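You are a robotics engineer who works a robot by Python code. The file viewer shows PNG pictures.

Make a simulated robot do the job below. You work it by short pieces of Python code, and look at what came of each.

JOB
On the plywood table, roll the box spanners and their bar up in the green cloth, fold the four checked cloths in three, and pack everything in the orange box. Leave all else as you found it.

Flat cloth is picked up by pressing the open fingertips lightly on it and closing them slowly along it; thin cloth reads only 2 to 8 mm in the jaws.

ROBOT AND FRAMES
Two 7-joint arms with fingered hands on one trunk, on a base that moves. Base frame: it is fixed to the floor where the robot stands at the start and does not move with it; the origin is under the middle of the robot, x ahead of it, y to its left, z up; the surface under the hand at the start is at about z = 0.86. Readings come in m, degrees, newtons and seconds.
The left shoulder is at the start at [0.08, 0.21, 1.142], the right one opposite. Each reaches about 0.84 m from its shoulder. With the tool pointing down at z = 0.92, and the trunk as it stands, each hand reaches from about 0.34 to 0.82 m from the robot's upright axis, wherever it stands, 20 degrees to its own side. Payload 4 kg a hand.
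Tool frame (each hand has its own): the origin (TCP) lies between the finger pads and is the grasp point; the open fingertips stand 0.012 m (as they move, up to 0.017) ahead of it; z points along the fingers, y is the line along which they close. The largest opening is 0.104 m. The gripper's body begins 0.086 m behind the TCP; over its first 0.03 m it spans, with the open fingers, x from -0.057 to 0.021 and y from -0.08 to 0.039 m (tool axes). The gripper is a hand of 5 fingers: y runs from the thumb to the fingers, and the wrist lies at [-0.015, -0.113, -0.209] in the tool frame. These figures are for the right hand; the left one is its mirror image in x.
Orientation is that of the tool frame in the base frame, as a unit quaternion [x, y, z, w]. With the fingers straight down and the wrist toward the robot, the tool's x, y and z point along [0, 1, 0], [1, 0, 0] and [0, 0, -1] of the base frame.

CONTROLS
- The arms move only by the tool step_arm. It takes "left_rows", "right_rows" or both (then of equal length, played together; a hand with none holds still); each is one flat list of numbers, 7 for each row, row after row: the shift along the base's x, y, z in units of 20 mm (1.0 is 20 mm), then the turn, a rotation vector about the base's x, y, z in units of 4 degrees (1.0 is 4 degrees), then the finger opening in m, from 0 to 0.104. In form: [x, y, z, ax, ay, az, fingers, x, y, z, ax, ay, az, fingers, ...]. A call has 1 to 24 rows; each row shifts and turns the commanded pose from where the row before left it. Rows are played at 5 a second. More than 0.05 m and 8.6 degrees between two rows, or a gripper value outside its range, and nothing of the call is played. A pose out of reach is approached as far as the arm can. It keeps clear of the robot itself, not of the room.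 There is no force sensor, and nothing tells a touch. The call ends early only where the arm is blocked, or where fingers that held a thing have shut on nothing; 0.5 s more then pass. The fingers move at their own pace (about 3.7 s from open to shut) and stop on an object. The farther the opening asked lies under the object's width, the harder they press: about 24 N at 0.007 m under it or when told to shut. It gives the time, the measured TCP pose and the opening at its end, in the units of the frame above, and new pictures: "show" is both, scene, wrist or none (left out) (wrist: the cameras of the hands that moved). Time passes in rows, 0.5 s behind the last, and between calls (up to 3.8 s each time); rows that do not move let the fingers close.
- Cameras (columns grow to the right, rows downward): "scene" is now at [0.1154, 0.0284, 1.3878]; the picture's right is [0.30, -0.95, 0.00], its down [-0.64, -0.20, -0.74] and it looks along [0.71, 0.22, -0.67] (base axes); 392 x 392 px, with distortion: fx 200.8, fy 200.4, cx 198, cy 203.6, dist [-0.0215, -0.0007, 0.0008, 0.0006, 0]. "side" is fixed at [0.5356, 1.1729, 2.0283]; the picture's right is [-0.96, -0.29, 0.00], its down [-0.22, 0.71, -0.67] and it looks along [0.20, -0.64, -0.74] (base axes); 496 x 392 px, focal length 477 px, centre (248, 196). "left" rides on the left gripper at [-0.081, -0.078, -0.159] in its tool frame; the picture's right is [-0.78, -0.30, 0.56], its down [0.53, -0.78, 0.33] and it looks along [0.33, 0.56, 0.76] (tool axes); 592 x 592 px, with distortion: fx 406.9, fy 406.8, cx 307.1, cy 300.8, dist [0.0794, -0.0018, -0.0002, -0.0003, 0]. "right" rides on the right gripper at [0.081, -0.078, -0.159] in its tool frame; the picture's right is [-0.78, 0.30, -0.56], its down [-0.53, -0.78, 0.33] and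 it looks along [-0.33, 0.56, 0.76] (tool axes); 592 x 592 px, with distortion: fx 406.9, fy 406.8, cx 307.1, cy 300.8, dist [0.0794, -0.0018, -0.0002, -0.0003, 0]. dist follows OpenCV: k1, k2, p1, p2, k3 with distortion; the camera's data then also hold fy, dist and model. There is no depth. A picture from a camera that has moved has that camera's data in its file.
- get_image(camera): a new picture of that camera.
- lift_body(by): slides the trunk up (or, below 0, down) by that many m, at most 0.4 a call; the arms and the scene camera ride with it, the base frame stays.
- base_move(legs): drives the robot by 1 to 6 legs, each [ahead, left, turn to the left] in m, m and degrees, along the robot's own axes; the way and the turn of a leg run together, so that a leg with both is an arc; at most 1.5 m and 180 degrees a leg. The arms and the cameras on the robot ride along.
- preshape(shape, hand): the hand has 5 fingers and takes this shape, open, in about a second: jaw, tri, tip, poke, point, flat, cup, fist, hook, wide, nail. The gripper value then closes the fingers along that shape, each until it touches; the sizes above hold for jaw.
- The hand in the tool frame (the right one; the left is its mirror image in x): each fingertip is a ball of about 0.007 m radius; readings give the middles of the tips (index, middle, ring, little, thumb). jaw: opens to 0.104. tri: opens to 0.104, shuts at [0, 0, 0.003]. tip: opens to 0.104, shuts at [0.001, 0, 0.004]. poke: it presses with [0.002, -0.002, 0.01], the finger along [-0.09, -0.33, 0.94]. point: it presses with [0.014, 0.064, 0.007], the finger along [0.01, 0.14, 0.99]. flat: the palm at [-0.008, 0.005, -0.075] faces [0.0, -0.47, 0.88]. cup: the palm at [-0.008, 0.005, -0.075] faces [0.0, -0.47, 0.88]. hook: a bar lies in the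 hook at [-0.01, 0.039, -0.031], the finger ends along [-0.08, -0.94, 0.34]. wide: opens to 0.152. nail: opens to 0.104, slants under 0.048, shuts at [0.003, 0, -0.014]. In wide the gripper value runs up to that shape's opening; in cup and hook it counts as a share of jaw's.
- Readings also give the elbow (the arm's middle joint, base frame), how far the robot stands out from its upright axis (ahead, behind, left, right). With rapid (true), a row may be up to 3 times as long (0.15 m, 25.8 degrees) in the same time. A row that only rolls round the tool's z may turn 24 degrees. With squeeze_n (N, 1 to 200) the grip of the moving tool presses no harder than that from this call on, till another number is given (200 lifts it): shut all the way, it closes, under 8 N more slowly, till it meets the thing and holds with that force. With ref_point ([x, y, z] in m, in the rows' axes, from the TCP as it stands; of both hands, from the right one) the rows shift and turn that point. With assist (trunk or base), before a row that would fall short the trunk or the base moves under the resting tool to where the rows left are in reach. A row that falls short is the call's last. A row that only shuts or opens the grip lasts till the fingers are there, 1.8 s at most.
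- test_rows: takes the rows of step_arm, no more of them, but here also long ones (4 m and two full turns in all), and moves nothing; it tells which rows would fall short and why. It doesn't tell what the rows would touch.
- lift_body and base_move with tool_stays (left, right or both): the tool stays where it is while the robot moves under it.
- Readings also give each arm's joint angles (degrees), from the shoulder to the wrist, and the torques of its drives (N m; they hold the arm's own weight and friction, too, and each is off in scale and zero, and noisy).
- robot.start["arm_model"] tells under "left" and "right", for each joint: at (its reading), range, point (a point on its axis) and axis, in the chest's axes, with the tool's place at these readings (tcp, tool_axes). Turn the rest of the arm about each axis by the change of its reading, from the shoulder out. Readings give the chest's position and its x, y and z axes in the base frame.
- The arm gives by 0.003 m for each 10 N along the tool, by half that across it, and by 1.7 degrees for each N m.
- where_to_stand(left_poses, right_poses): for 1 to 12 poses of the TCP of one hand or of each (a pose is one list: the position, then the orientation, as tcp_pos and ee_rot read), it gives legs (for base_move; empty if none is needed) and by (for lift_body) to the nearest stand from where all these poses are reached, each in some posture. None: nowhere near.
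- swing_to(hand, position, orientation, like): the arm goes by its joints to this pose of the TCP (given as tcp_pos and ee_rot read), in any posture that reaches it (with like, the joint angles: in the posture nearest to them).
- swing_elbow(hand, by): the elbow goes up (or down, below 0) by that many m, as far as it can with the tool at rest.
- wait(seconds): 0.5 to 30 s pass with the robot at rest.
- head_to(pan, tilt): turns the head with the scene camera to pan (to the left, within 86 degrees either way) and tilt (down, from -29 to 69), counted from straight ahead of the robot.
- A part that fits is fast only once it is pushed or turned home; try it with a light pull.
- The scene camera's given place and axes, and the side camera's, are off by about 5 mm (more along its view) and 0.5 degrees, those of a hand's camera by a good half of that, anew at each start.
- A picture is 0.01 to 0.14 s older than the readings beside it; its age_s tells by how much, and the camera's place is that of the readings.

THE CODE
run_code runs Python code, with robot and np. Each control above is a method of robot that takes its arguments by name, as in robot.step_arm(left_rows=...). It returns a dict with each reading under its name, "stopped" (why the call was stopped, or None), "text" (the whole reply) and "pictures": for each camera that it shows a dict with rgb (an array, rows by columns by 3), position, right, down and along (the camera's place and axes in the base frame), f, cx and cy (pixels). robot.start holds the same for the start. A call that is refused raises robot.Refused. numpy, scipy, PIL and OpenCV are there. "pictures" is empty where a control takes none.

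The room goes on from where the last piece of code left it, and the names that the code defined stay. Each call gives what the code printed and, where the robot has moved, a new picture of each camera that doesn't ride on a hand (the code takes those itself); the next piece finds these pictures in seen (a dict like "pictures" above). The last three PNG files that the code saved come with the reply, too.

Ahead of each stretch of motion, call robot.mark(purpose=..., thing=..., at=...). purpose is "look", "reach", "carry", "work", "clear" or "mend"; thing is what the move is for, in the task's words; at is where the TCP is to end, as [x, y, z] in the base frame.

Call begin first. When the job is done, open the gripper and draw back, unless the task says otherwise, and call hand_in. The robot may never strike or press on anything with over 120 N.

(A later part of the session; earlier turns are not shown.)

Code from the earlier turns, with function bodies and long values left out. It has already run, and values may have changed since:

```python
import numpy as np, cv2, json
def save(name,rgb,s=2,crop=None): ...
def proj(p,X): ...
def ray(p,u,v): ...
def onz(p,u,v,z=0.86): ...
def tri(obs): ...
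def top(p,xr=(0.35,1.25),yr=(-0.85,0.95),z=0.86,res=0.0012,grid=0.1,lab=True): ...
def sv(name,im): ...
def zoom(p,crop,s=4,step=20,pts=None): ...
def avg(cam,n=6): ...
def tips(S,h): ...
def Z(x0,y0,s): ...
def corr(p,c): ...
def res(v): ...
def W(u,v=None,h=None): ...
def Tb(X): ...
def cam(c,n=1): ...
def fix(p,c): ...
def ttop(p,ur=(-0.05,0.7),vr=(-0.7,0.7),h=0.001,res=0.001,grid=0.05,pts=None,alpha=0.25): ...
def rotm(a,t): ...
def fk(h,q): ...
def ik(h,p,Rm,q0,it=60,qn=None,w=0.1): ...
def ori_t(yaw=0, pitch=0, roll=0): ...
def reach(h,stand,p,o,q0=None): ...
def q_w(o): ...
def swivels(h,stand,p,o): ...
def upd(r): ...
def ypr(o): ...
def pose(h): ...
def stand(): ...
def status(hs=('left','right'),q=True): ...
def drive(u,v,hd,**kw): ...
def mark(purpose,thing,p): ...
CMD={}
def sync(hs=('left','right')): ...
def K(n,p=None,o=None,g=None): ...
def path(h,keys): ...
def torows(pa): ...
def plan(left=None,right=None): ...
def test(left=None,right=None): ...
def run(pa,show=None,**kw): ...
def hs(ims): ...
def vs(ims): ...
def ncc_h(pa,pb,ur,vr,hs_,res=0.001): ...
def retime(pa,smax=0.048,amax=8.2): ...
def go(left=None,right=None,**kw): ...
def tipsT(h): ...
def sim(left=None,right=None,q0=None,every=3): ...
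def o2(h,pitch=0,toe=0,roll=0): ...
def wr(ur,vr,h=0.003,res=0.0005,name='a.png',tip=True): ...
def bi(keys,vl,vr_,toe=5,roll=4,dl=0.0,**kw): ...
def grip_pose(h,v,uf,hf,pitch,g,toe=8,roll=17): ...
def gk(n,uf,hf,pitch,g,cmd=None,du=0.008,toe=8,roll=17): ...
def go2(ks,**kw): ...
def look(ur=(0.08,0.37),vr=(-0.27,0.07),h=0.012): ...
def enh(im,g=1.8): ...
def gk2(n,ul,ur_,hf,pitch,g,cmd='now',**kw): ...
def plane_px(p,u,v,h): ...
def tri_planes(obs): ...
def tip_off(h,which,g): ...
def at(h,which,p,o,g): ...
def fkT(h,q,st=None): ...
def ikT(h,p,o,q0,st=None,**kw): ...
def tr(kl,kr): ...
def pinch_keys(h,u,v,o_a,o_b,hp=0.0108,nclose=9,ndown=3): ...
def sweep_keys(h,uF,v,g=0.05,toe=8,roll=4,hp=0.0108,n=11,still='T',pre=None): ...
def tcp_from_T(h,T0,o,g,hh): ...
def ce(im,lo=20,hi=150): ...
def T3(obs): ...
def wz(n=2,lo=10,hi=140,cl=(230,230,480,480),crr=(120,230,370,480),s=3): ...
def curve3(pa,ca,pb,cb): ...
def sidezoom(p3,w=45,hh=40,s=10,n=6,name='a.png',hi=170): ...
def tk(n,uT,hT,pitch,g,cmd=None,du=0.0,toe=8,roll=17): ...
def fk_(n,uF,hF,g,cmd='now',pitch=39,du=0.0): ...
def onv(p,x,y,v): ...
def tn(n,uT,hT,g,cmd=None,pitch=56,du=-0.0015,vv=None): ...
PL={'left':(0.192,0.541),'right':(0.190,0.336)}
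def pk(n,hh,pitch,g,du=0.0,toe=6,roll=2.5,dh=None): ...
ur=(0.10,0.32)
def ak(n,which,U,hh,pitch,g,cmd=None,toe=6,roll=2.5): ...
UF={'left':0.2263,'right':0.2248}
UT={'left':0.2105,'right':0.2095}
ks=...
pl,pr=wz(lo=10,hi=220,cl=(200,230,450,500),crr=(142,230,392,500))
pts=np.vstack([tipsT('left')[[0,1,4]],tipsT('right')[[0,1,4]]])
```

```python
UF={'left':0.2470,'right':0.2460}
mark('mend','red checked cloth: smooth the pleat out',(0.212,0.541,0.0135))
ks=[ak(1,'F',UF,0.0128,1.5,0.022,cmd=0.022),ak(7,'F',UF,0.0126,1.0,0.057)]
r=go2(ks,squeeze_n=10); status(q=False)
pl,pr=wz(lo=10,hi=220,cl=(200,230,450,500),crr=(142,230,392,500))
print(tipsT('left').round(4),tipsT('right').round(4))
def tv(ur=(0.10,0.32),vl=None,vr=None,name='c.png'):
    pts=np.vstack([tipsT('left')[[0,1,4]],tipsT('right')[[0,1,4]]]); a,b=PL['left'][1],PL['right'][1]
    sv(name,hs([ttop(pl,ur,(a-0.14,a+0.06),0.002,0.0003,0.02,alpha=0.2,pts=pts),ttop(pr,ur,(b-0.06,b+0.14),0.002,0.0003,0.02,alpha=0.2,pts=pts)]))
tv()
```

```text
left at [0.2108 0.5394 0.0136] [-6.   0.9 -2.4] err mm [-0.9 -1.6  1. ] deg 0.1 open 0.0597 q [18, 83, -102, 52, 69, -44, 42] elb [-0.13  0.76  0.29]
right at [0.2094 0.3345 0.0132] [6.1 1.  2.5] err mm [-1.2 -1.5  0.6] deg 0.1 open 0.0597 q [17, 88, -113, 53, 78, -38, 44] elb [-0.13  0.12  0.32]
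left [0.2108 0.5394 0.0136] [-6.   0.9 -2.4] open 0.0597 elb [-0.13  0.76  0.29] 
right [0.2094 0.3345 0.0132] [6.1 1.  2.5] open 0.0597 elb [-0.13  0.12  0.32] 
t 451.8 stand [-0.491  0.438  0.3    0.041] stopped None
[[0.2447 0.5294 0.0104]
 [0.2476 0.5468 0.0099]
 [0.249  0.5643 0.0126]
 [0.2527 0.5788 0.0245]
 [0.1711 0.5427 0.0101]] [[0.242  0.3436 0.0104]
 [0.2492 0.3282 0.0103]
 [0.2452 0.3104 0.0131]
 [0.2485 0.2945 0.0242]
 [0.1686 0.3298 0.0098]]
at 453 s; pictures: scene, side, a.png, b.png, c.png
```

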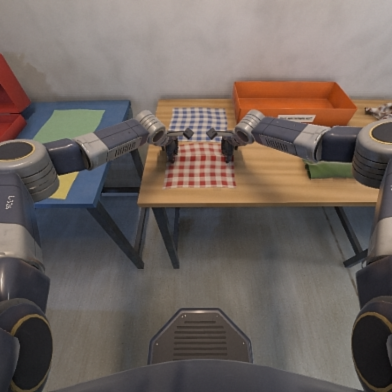

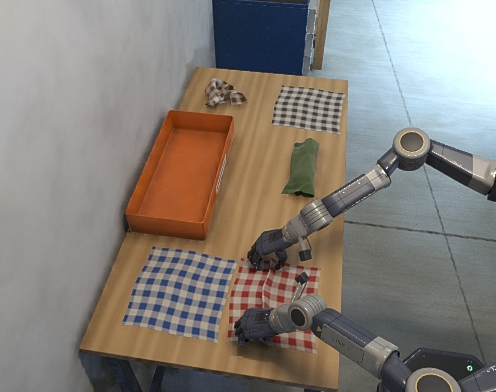

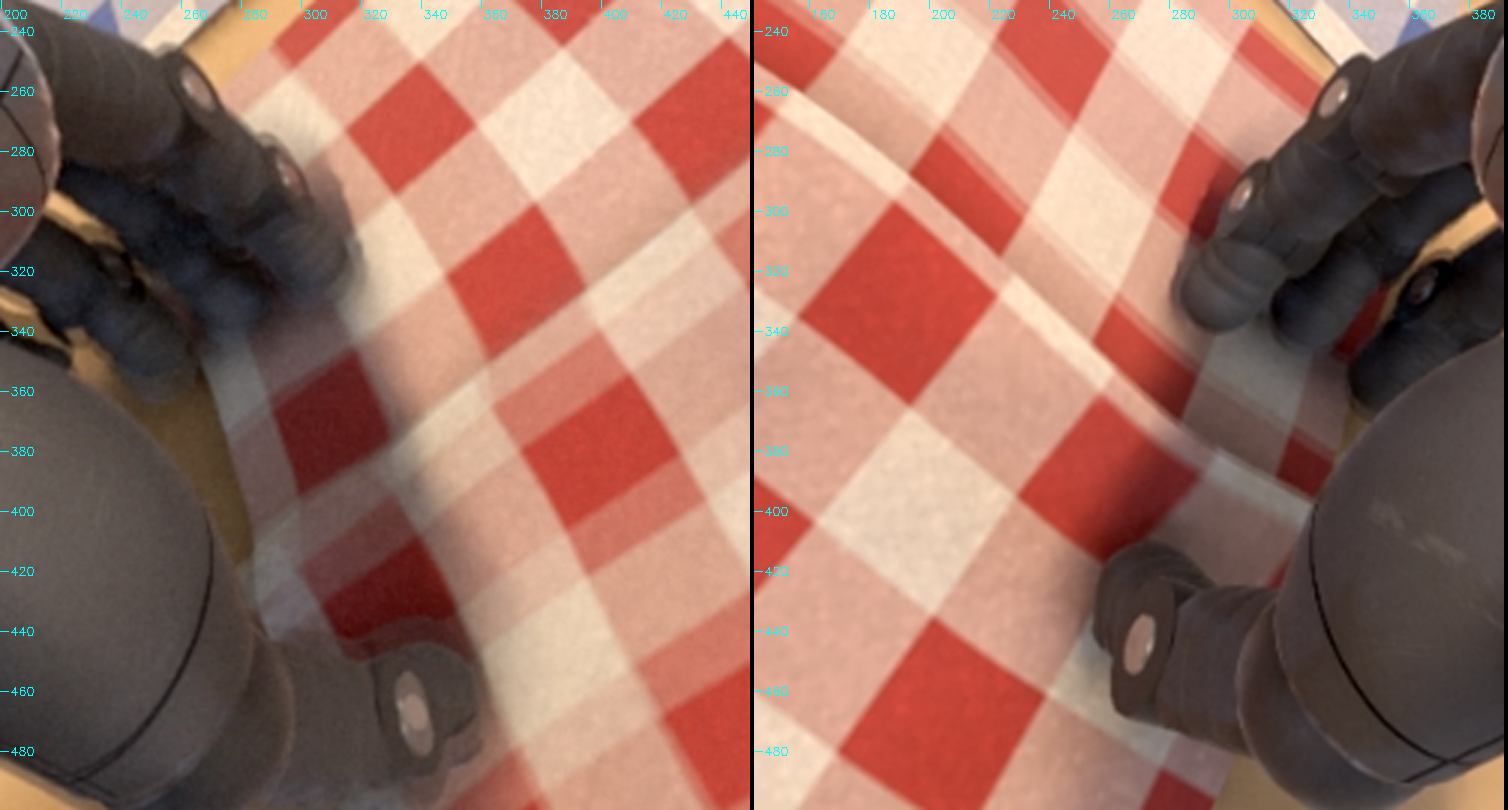

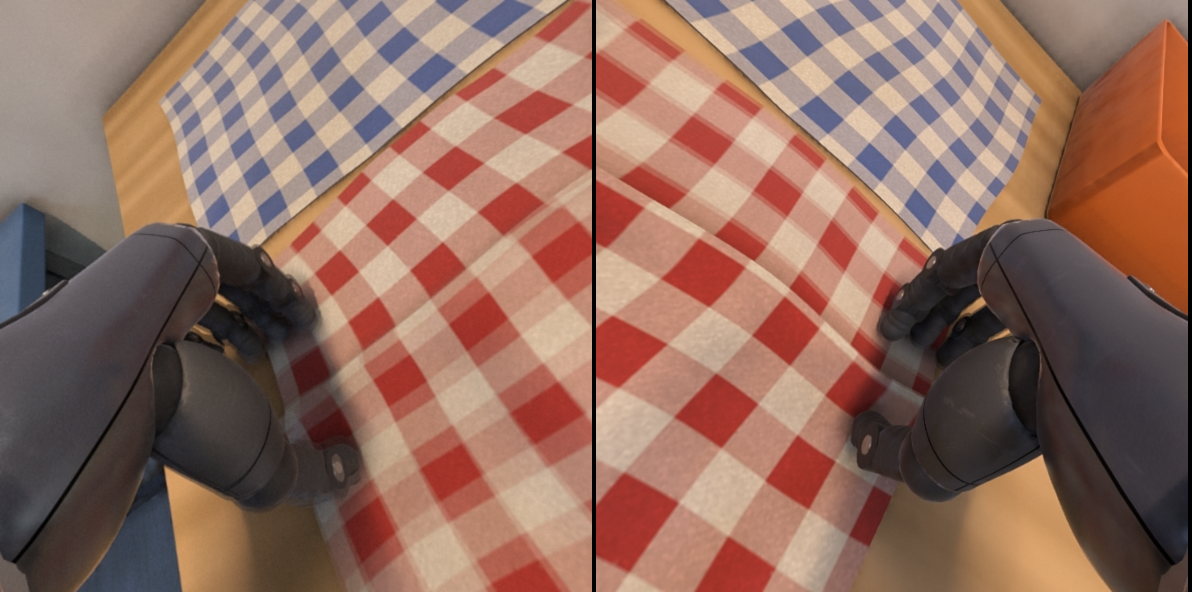

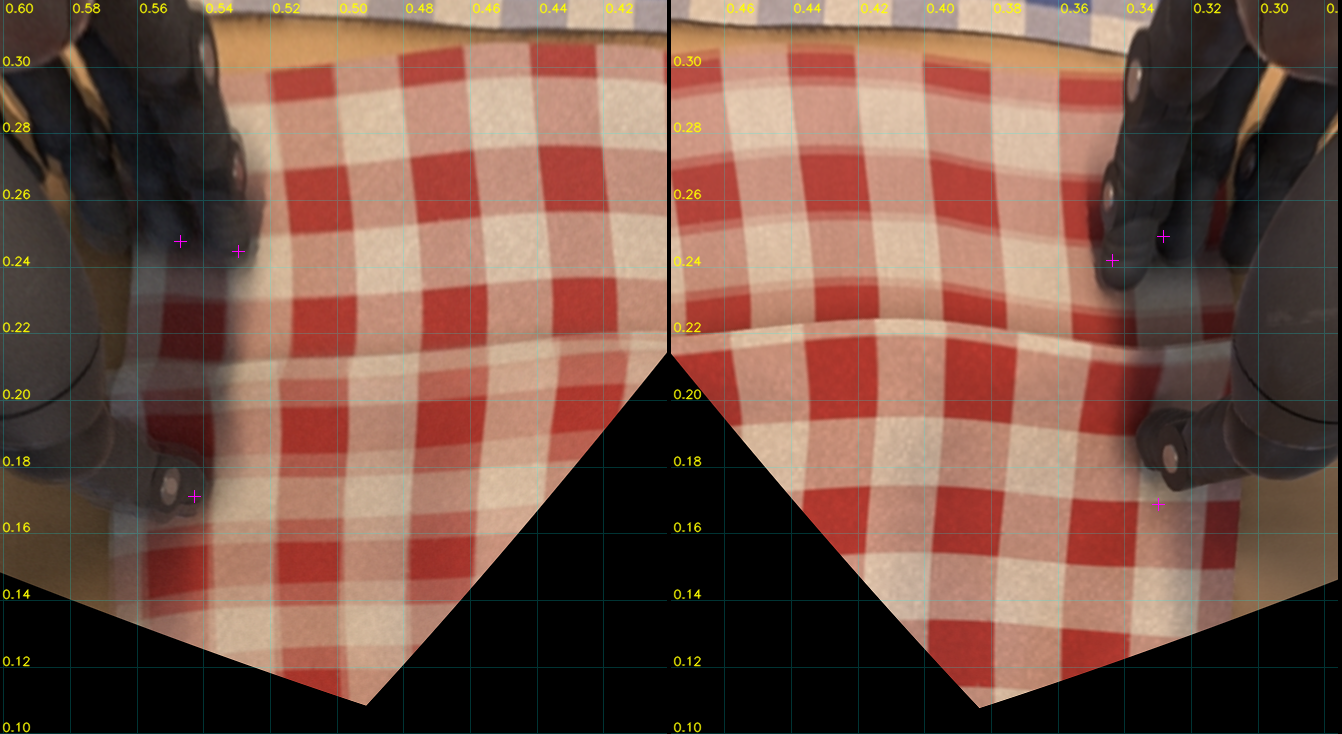

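```python
pl,pr=wz(n=1,lo=10,hi=220,cl=(200,230,450,500),crr=(142,230,392,500)); tv()
g_=robot.get_image(camera='left'); print({k:v for k,v in g_.items() if k not in('pictures','text')}); print(g_['text'][:500])
```

```text
{'stopped': None, 'taken': ''}
taken
at 453 s; pictures: a.png, b.png, c.png
```

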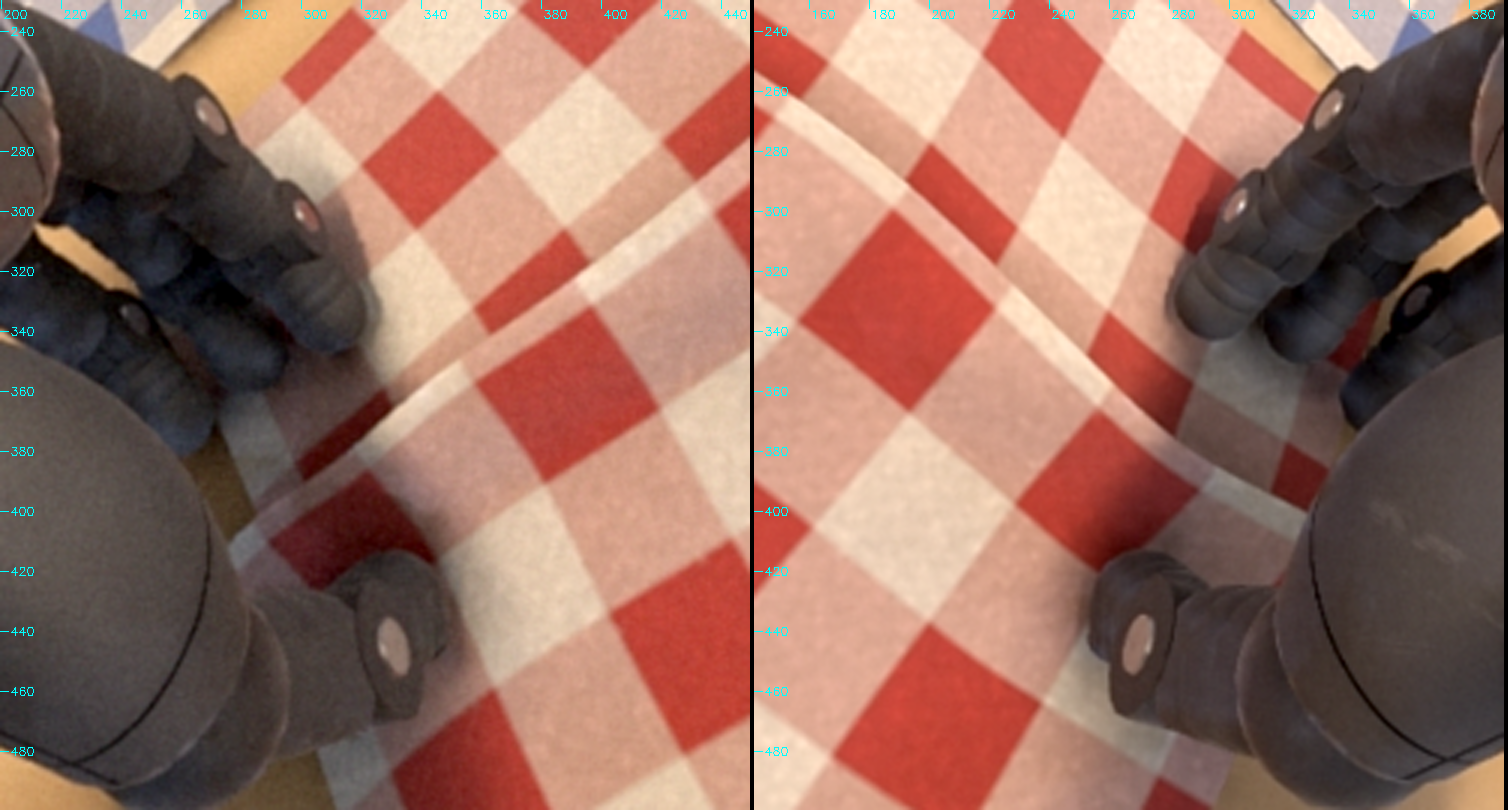

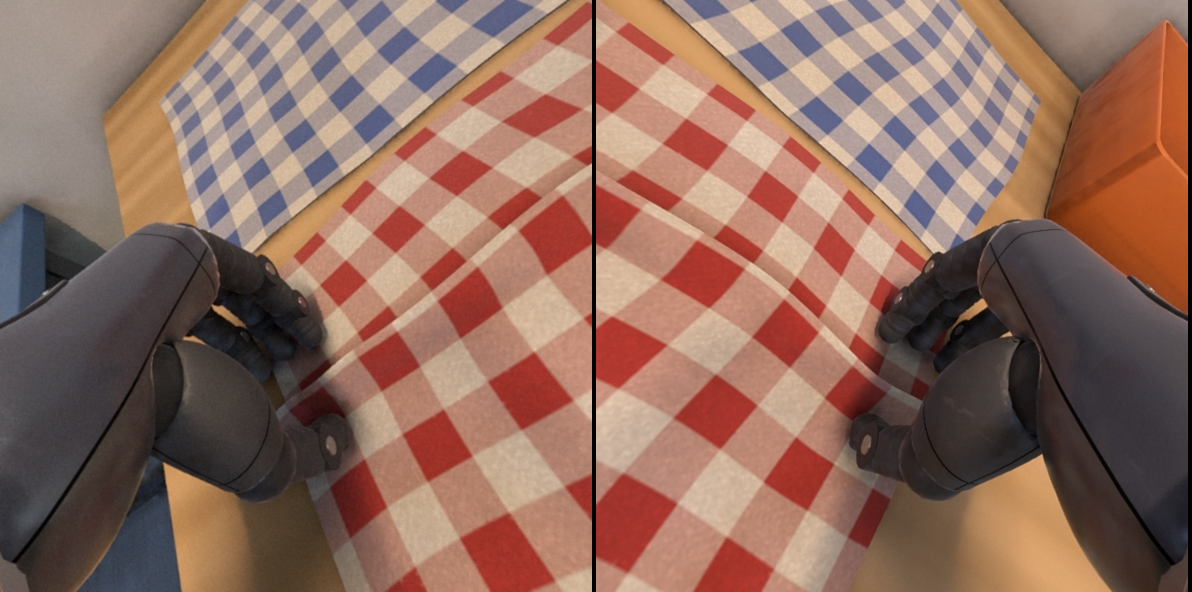

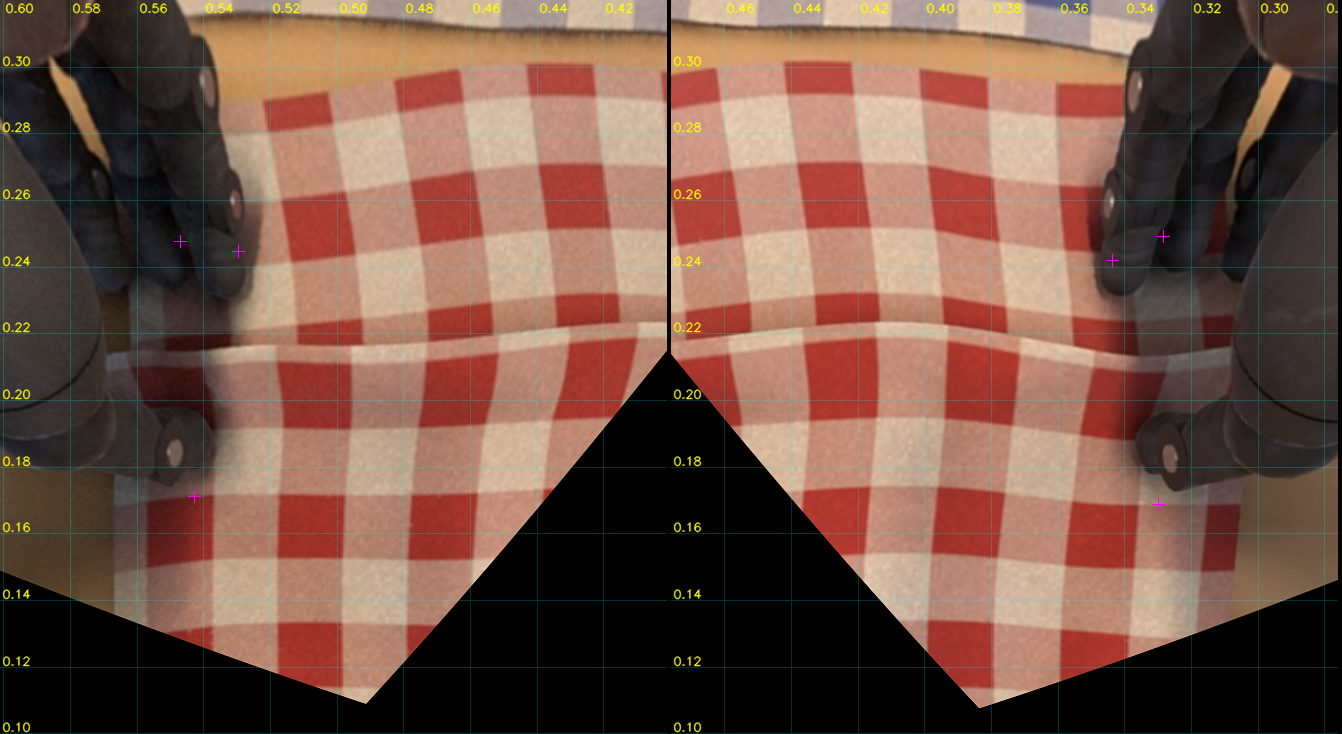

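```python
print(CMD)
r=upd(robot.wait(seconds=0.5)); status(q=False); print(tipsT('left').round(4),tipsT('right').round(4))
```

```text
{'left': array([ 0.21165092,  0.541     ,  0.0126    , -6.0009073 ,  0.99452134, -2.39546104,  0.057     ]), 'right': array([0.21065092, 0.336     , 0.0126    , 6.0009073 , 0.99452134, 2.39546104, 0.057     ])}
left [0.2112 0.5394 0.0139] [-6.   0.8 -2.4] open 0.0348 elb [-0.13  0.76  0.29] 
right [0.2103 0.3345 0.0135] [6.1 1.  2.5] open 0.039 elb [-0.13  0.12  0.32] 
t 453.3 stand [-0.491  0.438  0.4    0.041] stopped None
[[0.2327 0.5313 0.0115]
 [0.2344 0.548  0.0107]
 [0.2302 0.5645 0.0128]
 [0.2347 0.5809 0.024 ]
 [0.1851 0.542  0.0106]] [[0.2342 0.3433 0.0103]
 [0.2389 0.3269 0.0093]
 [0.234  0.3097 0.0133]
 [0.2372 0.2938 0.0242]
 [0.1834 0.3313 0.0109]]
at 453 s; pictures: scene, side
```

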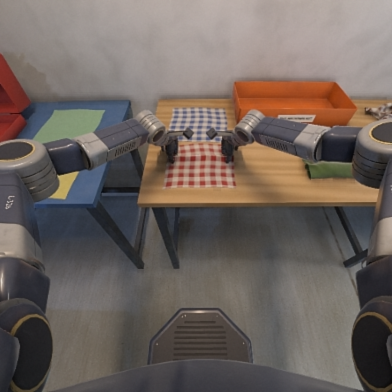

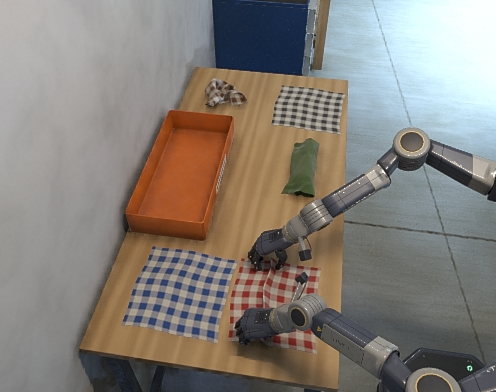

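```python
def ck(n,U,hh,pitch,g,toe=6,roll=2.5):
    return {h:K(n,(U[h] if isinstance(U,dict) else U,PL[h][1],hh[h] if isinstance(hh,dict) else hh),o2(h,pitch,toe,roll),g) for h in PL}
mark('mend','red checked cloth: smooth the pleat out',(0.195,0.541,0.03))
ks=[ck(7,0.194,0.0124,1,0.085),ck(2,0.194,0.028,1,0.085),ck(4,0.20,0.030,1,0.04)]
r=go2(ks,squeeze_n=10); status(q=False)
pl,pr=wz(n=1,lo=10,hi=220,cl=(200,230,450,500),crr=(142,230,392,500)); tv()
```

```text
left at [0.1996 0.5395 0.0309] [-6.   0.8 -2.4] err mm [-0.4 -1.5  0.9] deg 0.2 open 0.04 q [20, 85, -101, 58, 68, -46, 44] elb [-0.14  0.77  0.3 ]
right at [0.1991 0.3345 0.0304] [6.1 0.9 2.6] err mm [-0.9 -1.5  0.4] deg 0.2 open 0.0395 q [20, 91, -112, 58, 76, -40, 47] elb [-0.13  0.11  0.34]
left [0.1996 0.5395 0.0309] [-6.   0.8 -2.4] open 0.04 elb [-0.14  0.77  0.3 ] 
right [0.1991 0.3345 0.0304] [6.1 0.9 2.6] open 0.0395 elb [-0.13  0.11  0.34] 
t 456.4 stand [-0.491  0.438  0.4    0.041] stopped None
at 456 s; pictures: scene, side, a.png, b.png, c.png
```

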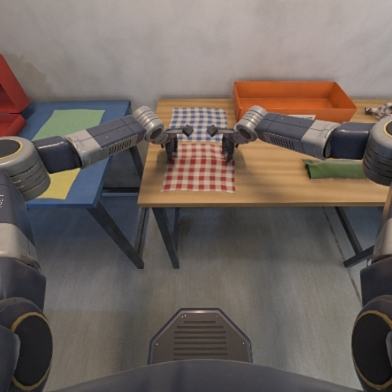

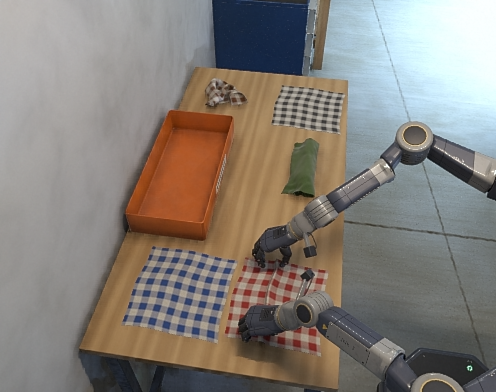

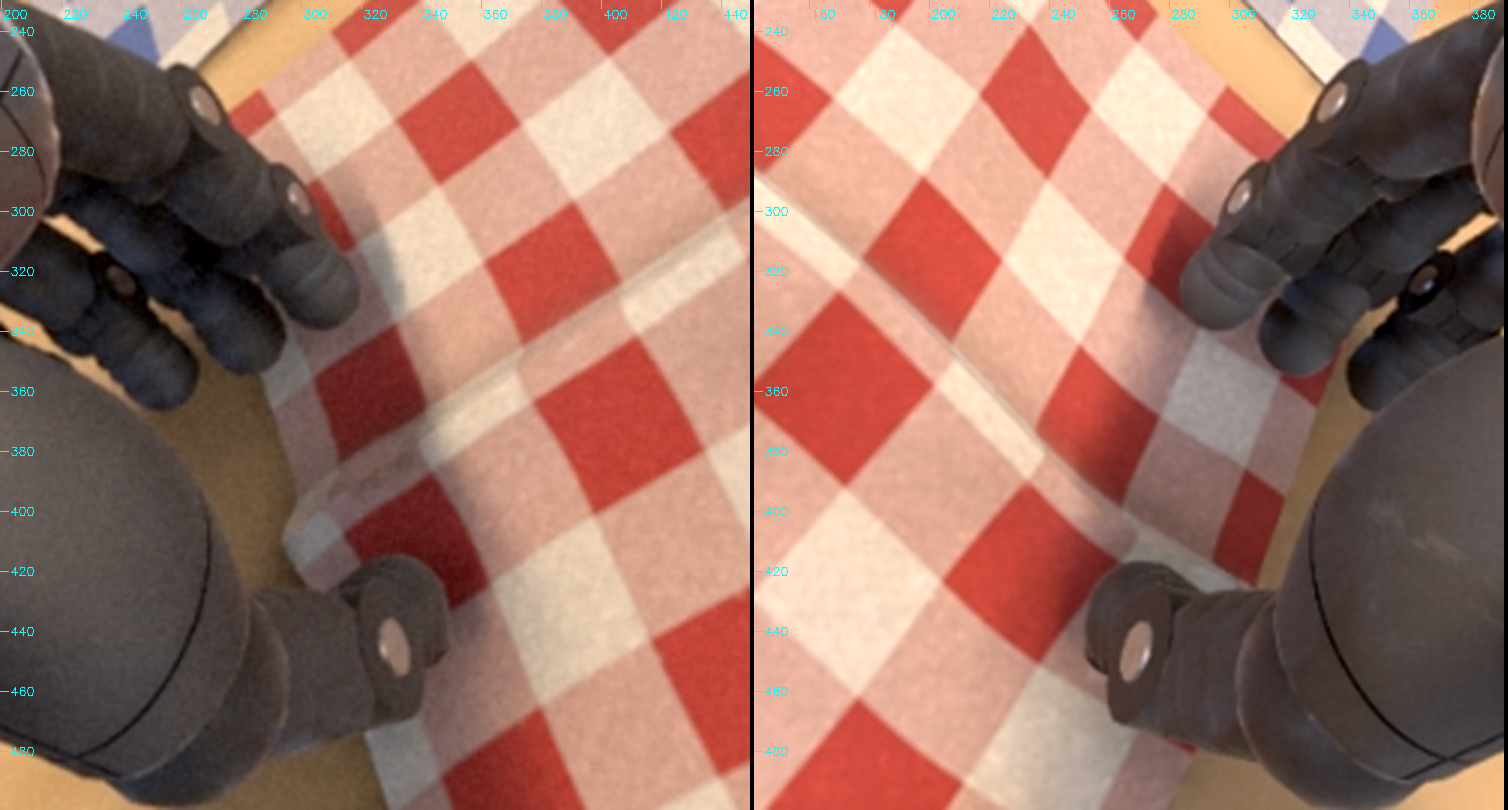

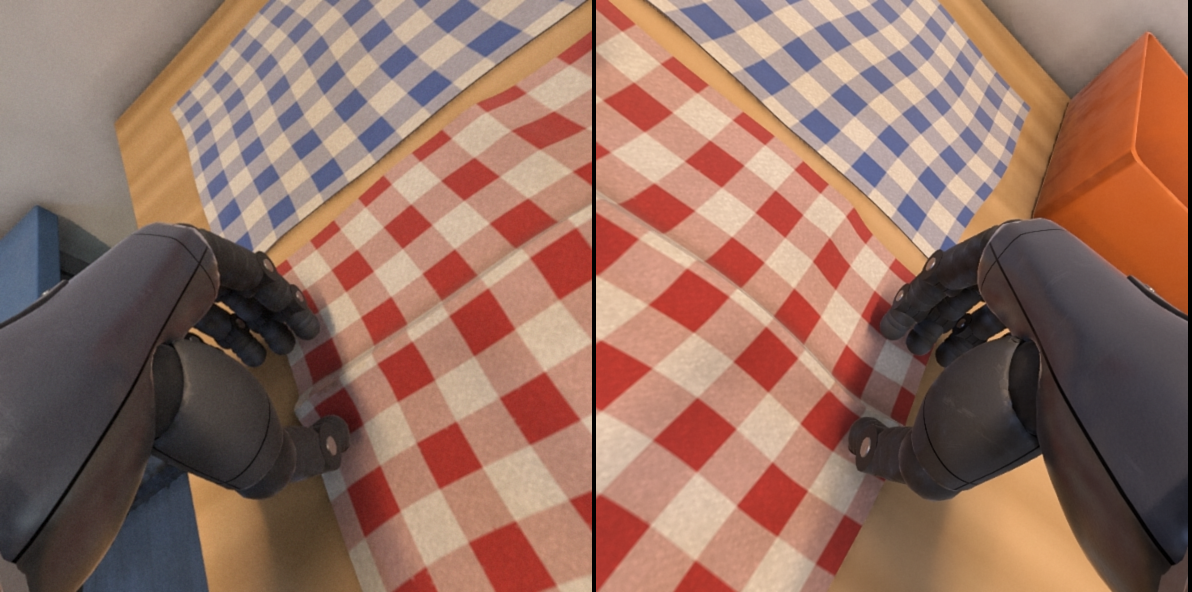

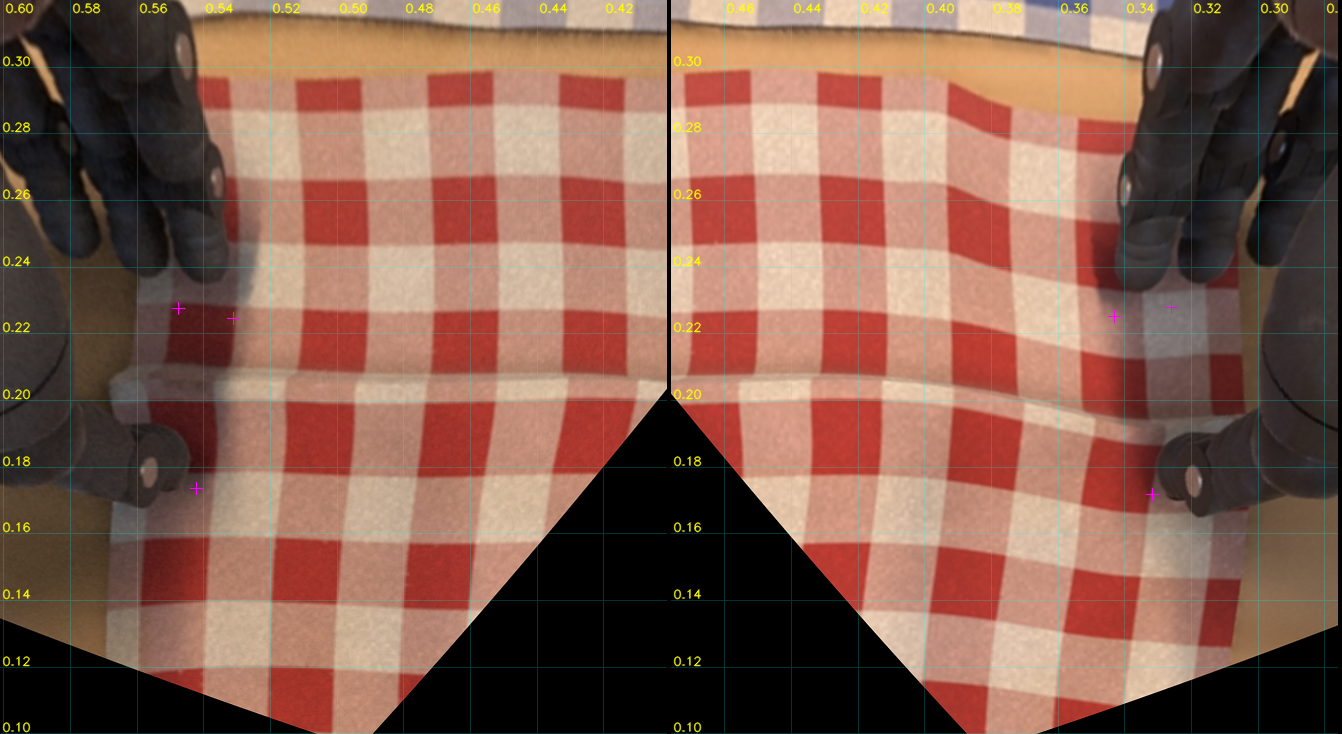

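```python
mark('mend','red checked cloth: pinch the far third line',(0.212,0.541,0.013))
ks=[ak(3,'T',{'left':0.202,'right':0.190},0.026,1,0.028,cmd=0.028),ak(3,'T',{'left':0.1925,'right':0.1795},0.0127,1,0.028,cmd=0.028)]
r=go2(ks,squeeze_n=4); status(q=False)
pl,pr=wz(n=1,lo=10,hi=220,cl=(200,230,450,500),crr=(142,230,392,500)); tv()
print(tipsT('left').round(4),tipsT('right').round(4))
```

```text
left at [0.213  0.5397 0.0139] [-6.   0.9 -2.4] err mm [-0.3 -1.3  1.2] deg 0.1 open 0.03 q [17, 83, -102, 52, 69, -44, 41] elb [-0.13  0.76  0.29]
right at [0.1998 0.3349 0.0141] [6.1 0.9 2.6] err mm [-0.5 -1.1  1.4] deg 0.2 open 0.0278 q [19, 89, -114, 57, 76, -38, 48] elb [-0.13  0.12  0.33]
left [0.213  0.5397 0.0139] [-6.   0.9 -2.4] open 0.03 elb [-0.13  0.76  0.29] 
right [0.1998 0.3349 0.0141] [6.1 0.9 2.6] open 0.0278 elb [-0.13  0.12  0.33] 
t 458.1 stand [-0.491  0.438  0.4    0.042] stopped None
[[0.2343 0.531  0.0101]
 [0.2346 0.5484 0.01  ]
 [0.2385 0.5649 0.013 ]
 [0.241  0.5794 0.0238]
 [0.1926 0.5409 0.0115]] [[0.2207 0.3431 0.0104]
 [0.222  0.3272 0.0101]
 [0.2249 0.3109 0.0135]
 [0.2274 0.2952 0.0246]
 [0.1787 0.3321 0.0106]]
at 458 s; pictures: scene, side, a.png, b.png, c.png
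```

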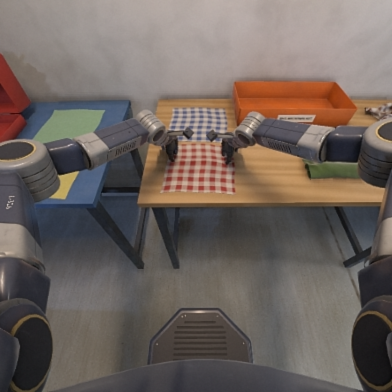

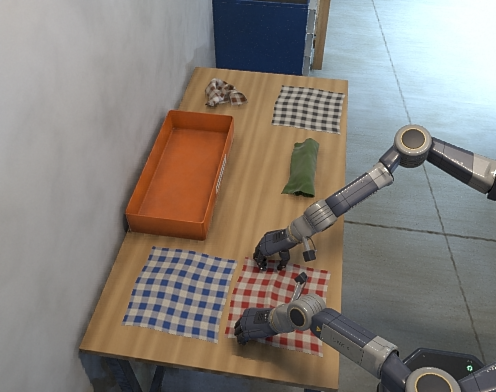

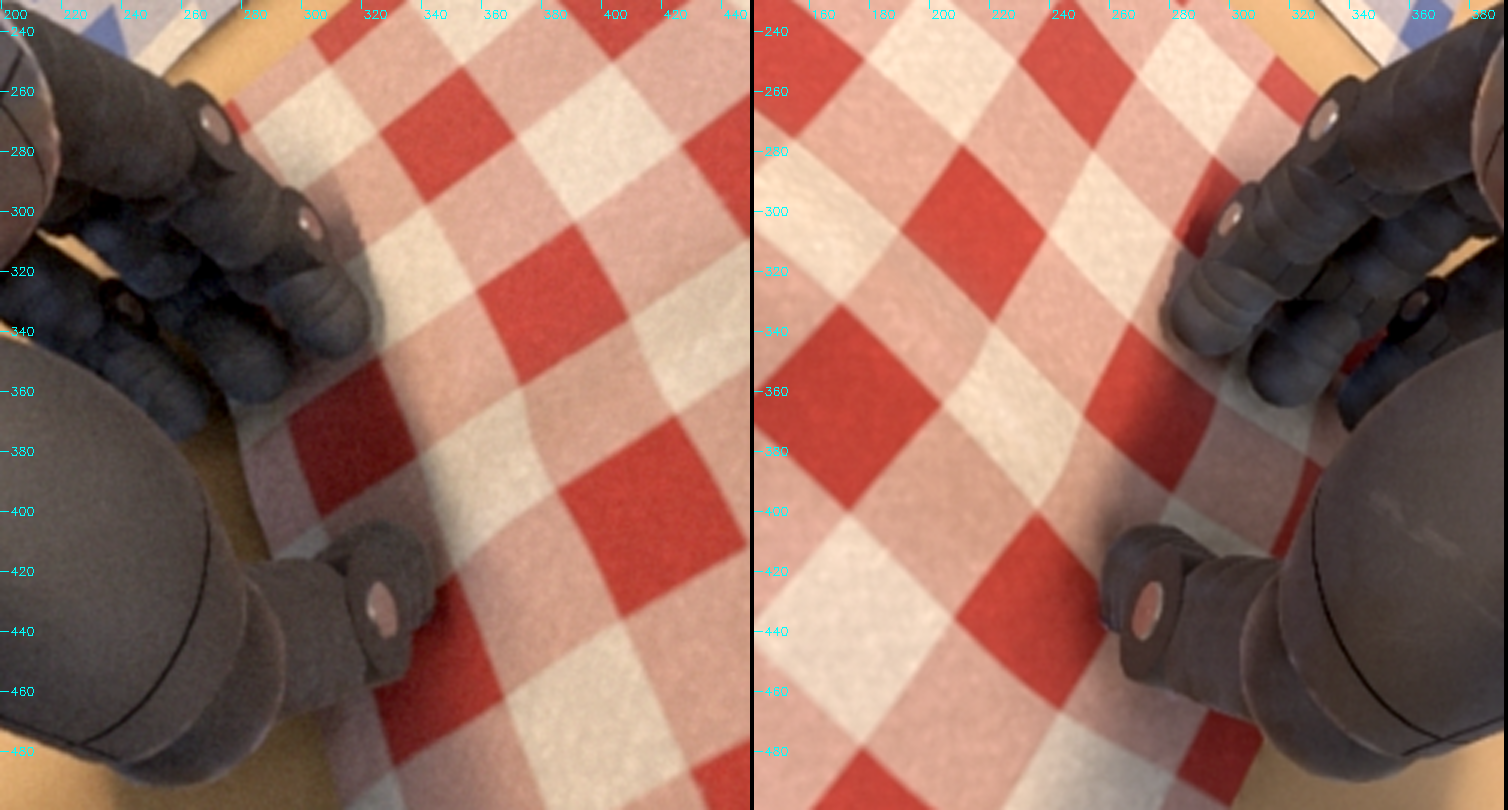

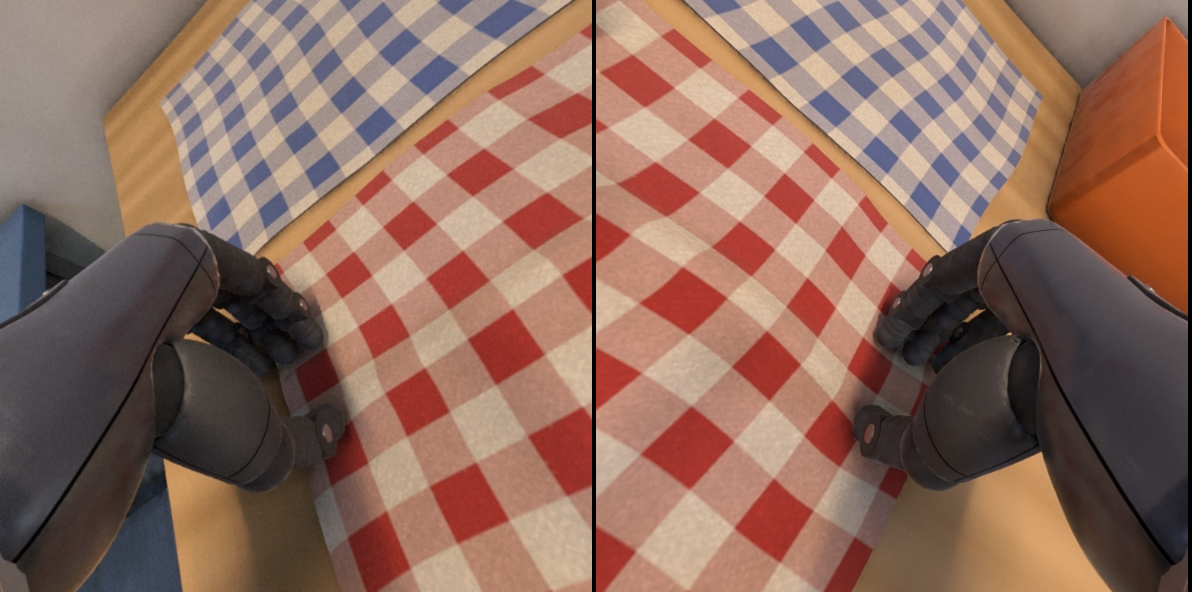

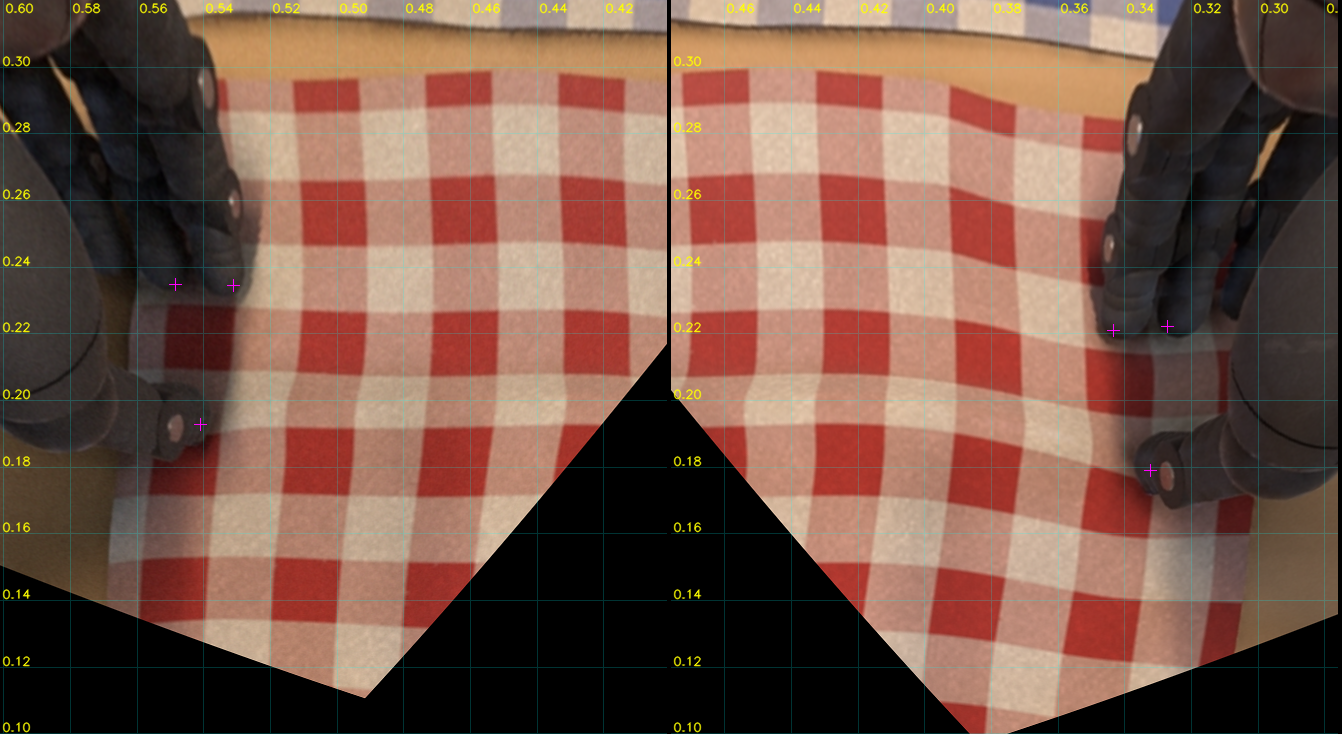

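```python
U={h:CMD[h][0] for h in PL}
ks=[ck(10,U,0.0129,2,0.0)]
r=go2(ks,squeeze_n=4); status(q=False)
pl,pr=wz(n=1,lo=10,hi=220,cl=(200,230,450,500),crr=(142,230,392,500)); tv()
print(tipsT('left').round(4),tipsT('right').round(4))
```

```text
left at [0.2131 0.5395 0.0141] [-6.   1.7 -2.3] err mm [-0.3 -1.5  1.2] deg 0.2 open 0.005 q [18, 83, -102, 52, 68, -43, 43] elb [-0.13  0.76  0.29]
right at [0.2005 0.3345 0.0151] [6.1 2.  2.6] err mm [ 0.1 -1.5  2.2] deg 0.3 open 0.0 q [19, 90, -114, 58, 74, -37, 50] elb [-0.13  0.11  0.33]
left [0.2131 0.5395 0.0141] [-6.   1.7 -2.3] open 0.005 elb [-0.13  0.76  0.29] 
right [0.2005 0.3345 0.0151] [6.1 2.  2.6] open 0.0 elb [-0.13  0.11  0.33] 
t 461.7 stand [-0.491  0.438  0.4    0.042] stopped None
[[0.2216 0.5329 0.0107]
 [0.2236 0.5478 0.0094]
 [0.2196 0.5652 0.0118]
 [0.2236 0.5815 0.0245]
 [0.206  0.5388 0.0123]] [[0.2043 0.3419 0.0106]
 [0.2059 0.3244 0.011 ]
 [0.2033 0.3067 0.0135]
 [0.207  0.2915 0.0255]
 [0.191  0.3342 0.011 ]]
at 462 s; pictures: scene, side, a.png, b.png, c.png
```

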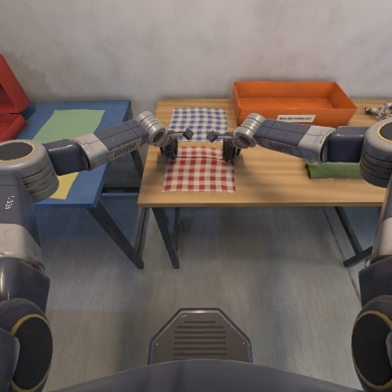

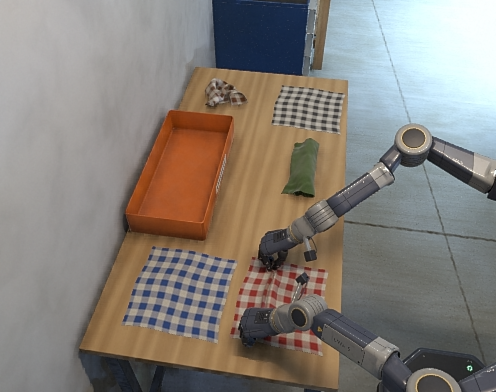

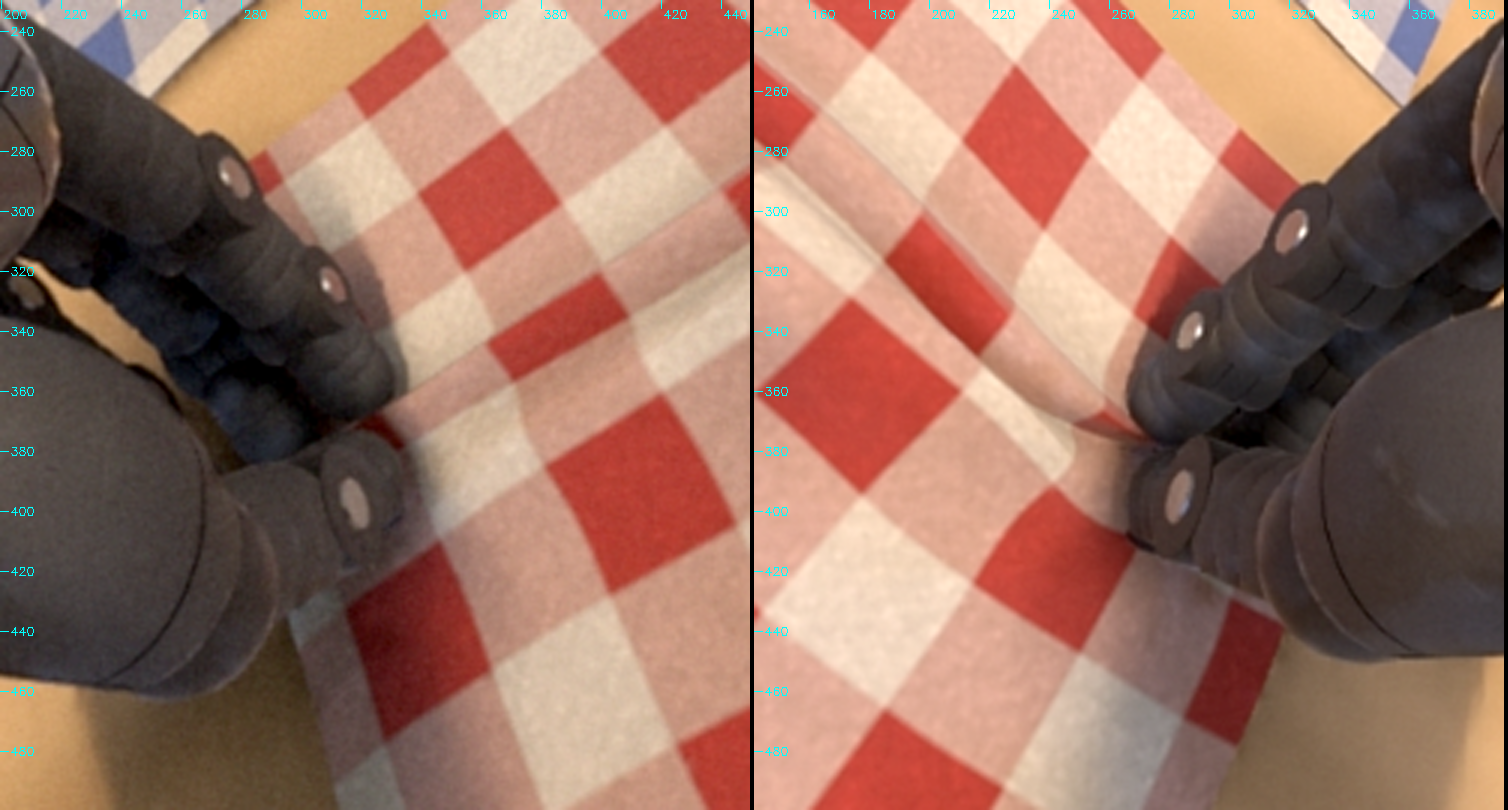

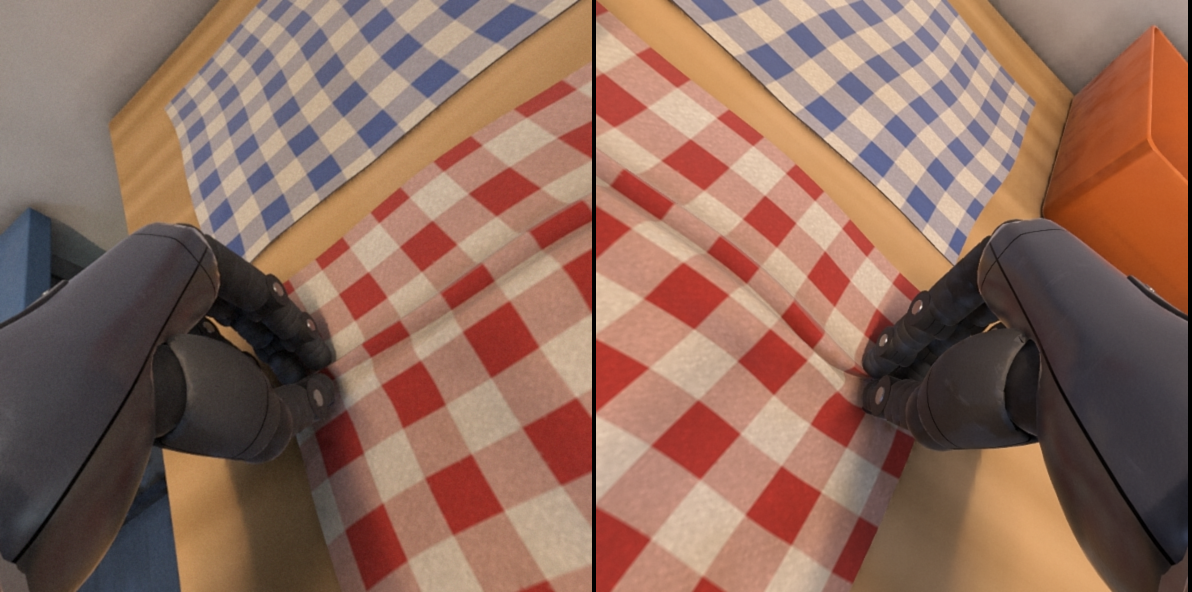

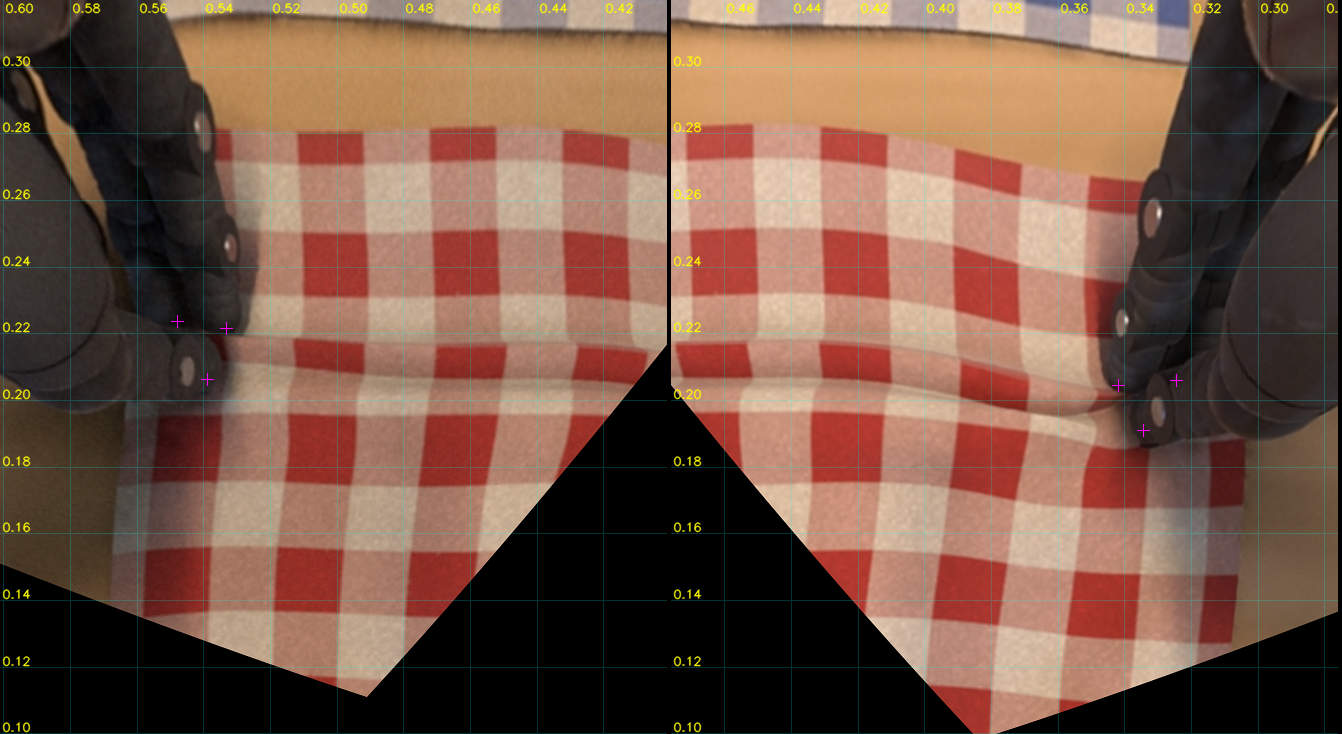

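```python
mark('work','red checked cloth: lift the fold line',(0.205,0.541,0.04))
ks=[ck(3,U,0.0132,2,0.0),ck(4,{'left':0.208,'right':0.198},0.040,3,0.0)]
r=go2(ks,squeeze_n=14); status(q=False)
pl,pr=wz(n=1,lo=10,hi=220,cl=(200,230,450,500),crr=(142,230,392,500))
pd=sidezoom((0.18,0.44,0.0),name='c.png',w=60,hh=55,s=8,n=3,hi=230)
```

```text
left at [0.2074 0.5398 0.0407] [-6.   2.6 -2.2] err mm [-0.6 -1.2  0.7] deg 0.4 open 0.003 q [20, 86, -101, 57, 67, -45, 45] elb [-0.14  0.77  0.31]
right at [0.1983 0.3343 0.0401] [6.  3.1 2.2] err mm [ 0.3 -1.7  0.1] deg 0.1 open 0.0 q [21, 92, -113, 62, 73, -39, 52] elb [-0.14  0.11  0.34]
left [0.2074 0.5398 0.0407] [-6.   2.6 -2.2] open 0.003 elb [-0.14  0.77  0.31] 
right [0.1983 0.3343 0.0401] [6.  3.1 2.2] open 0.0 elb [-0.14  0.11  0.34] 
t 463.6 stand [-0.491  0.438  0.4    0.042] stopped None
at 464 s; pictures: scene, side, a.png, b.png, c.png
```

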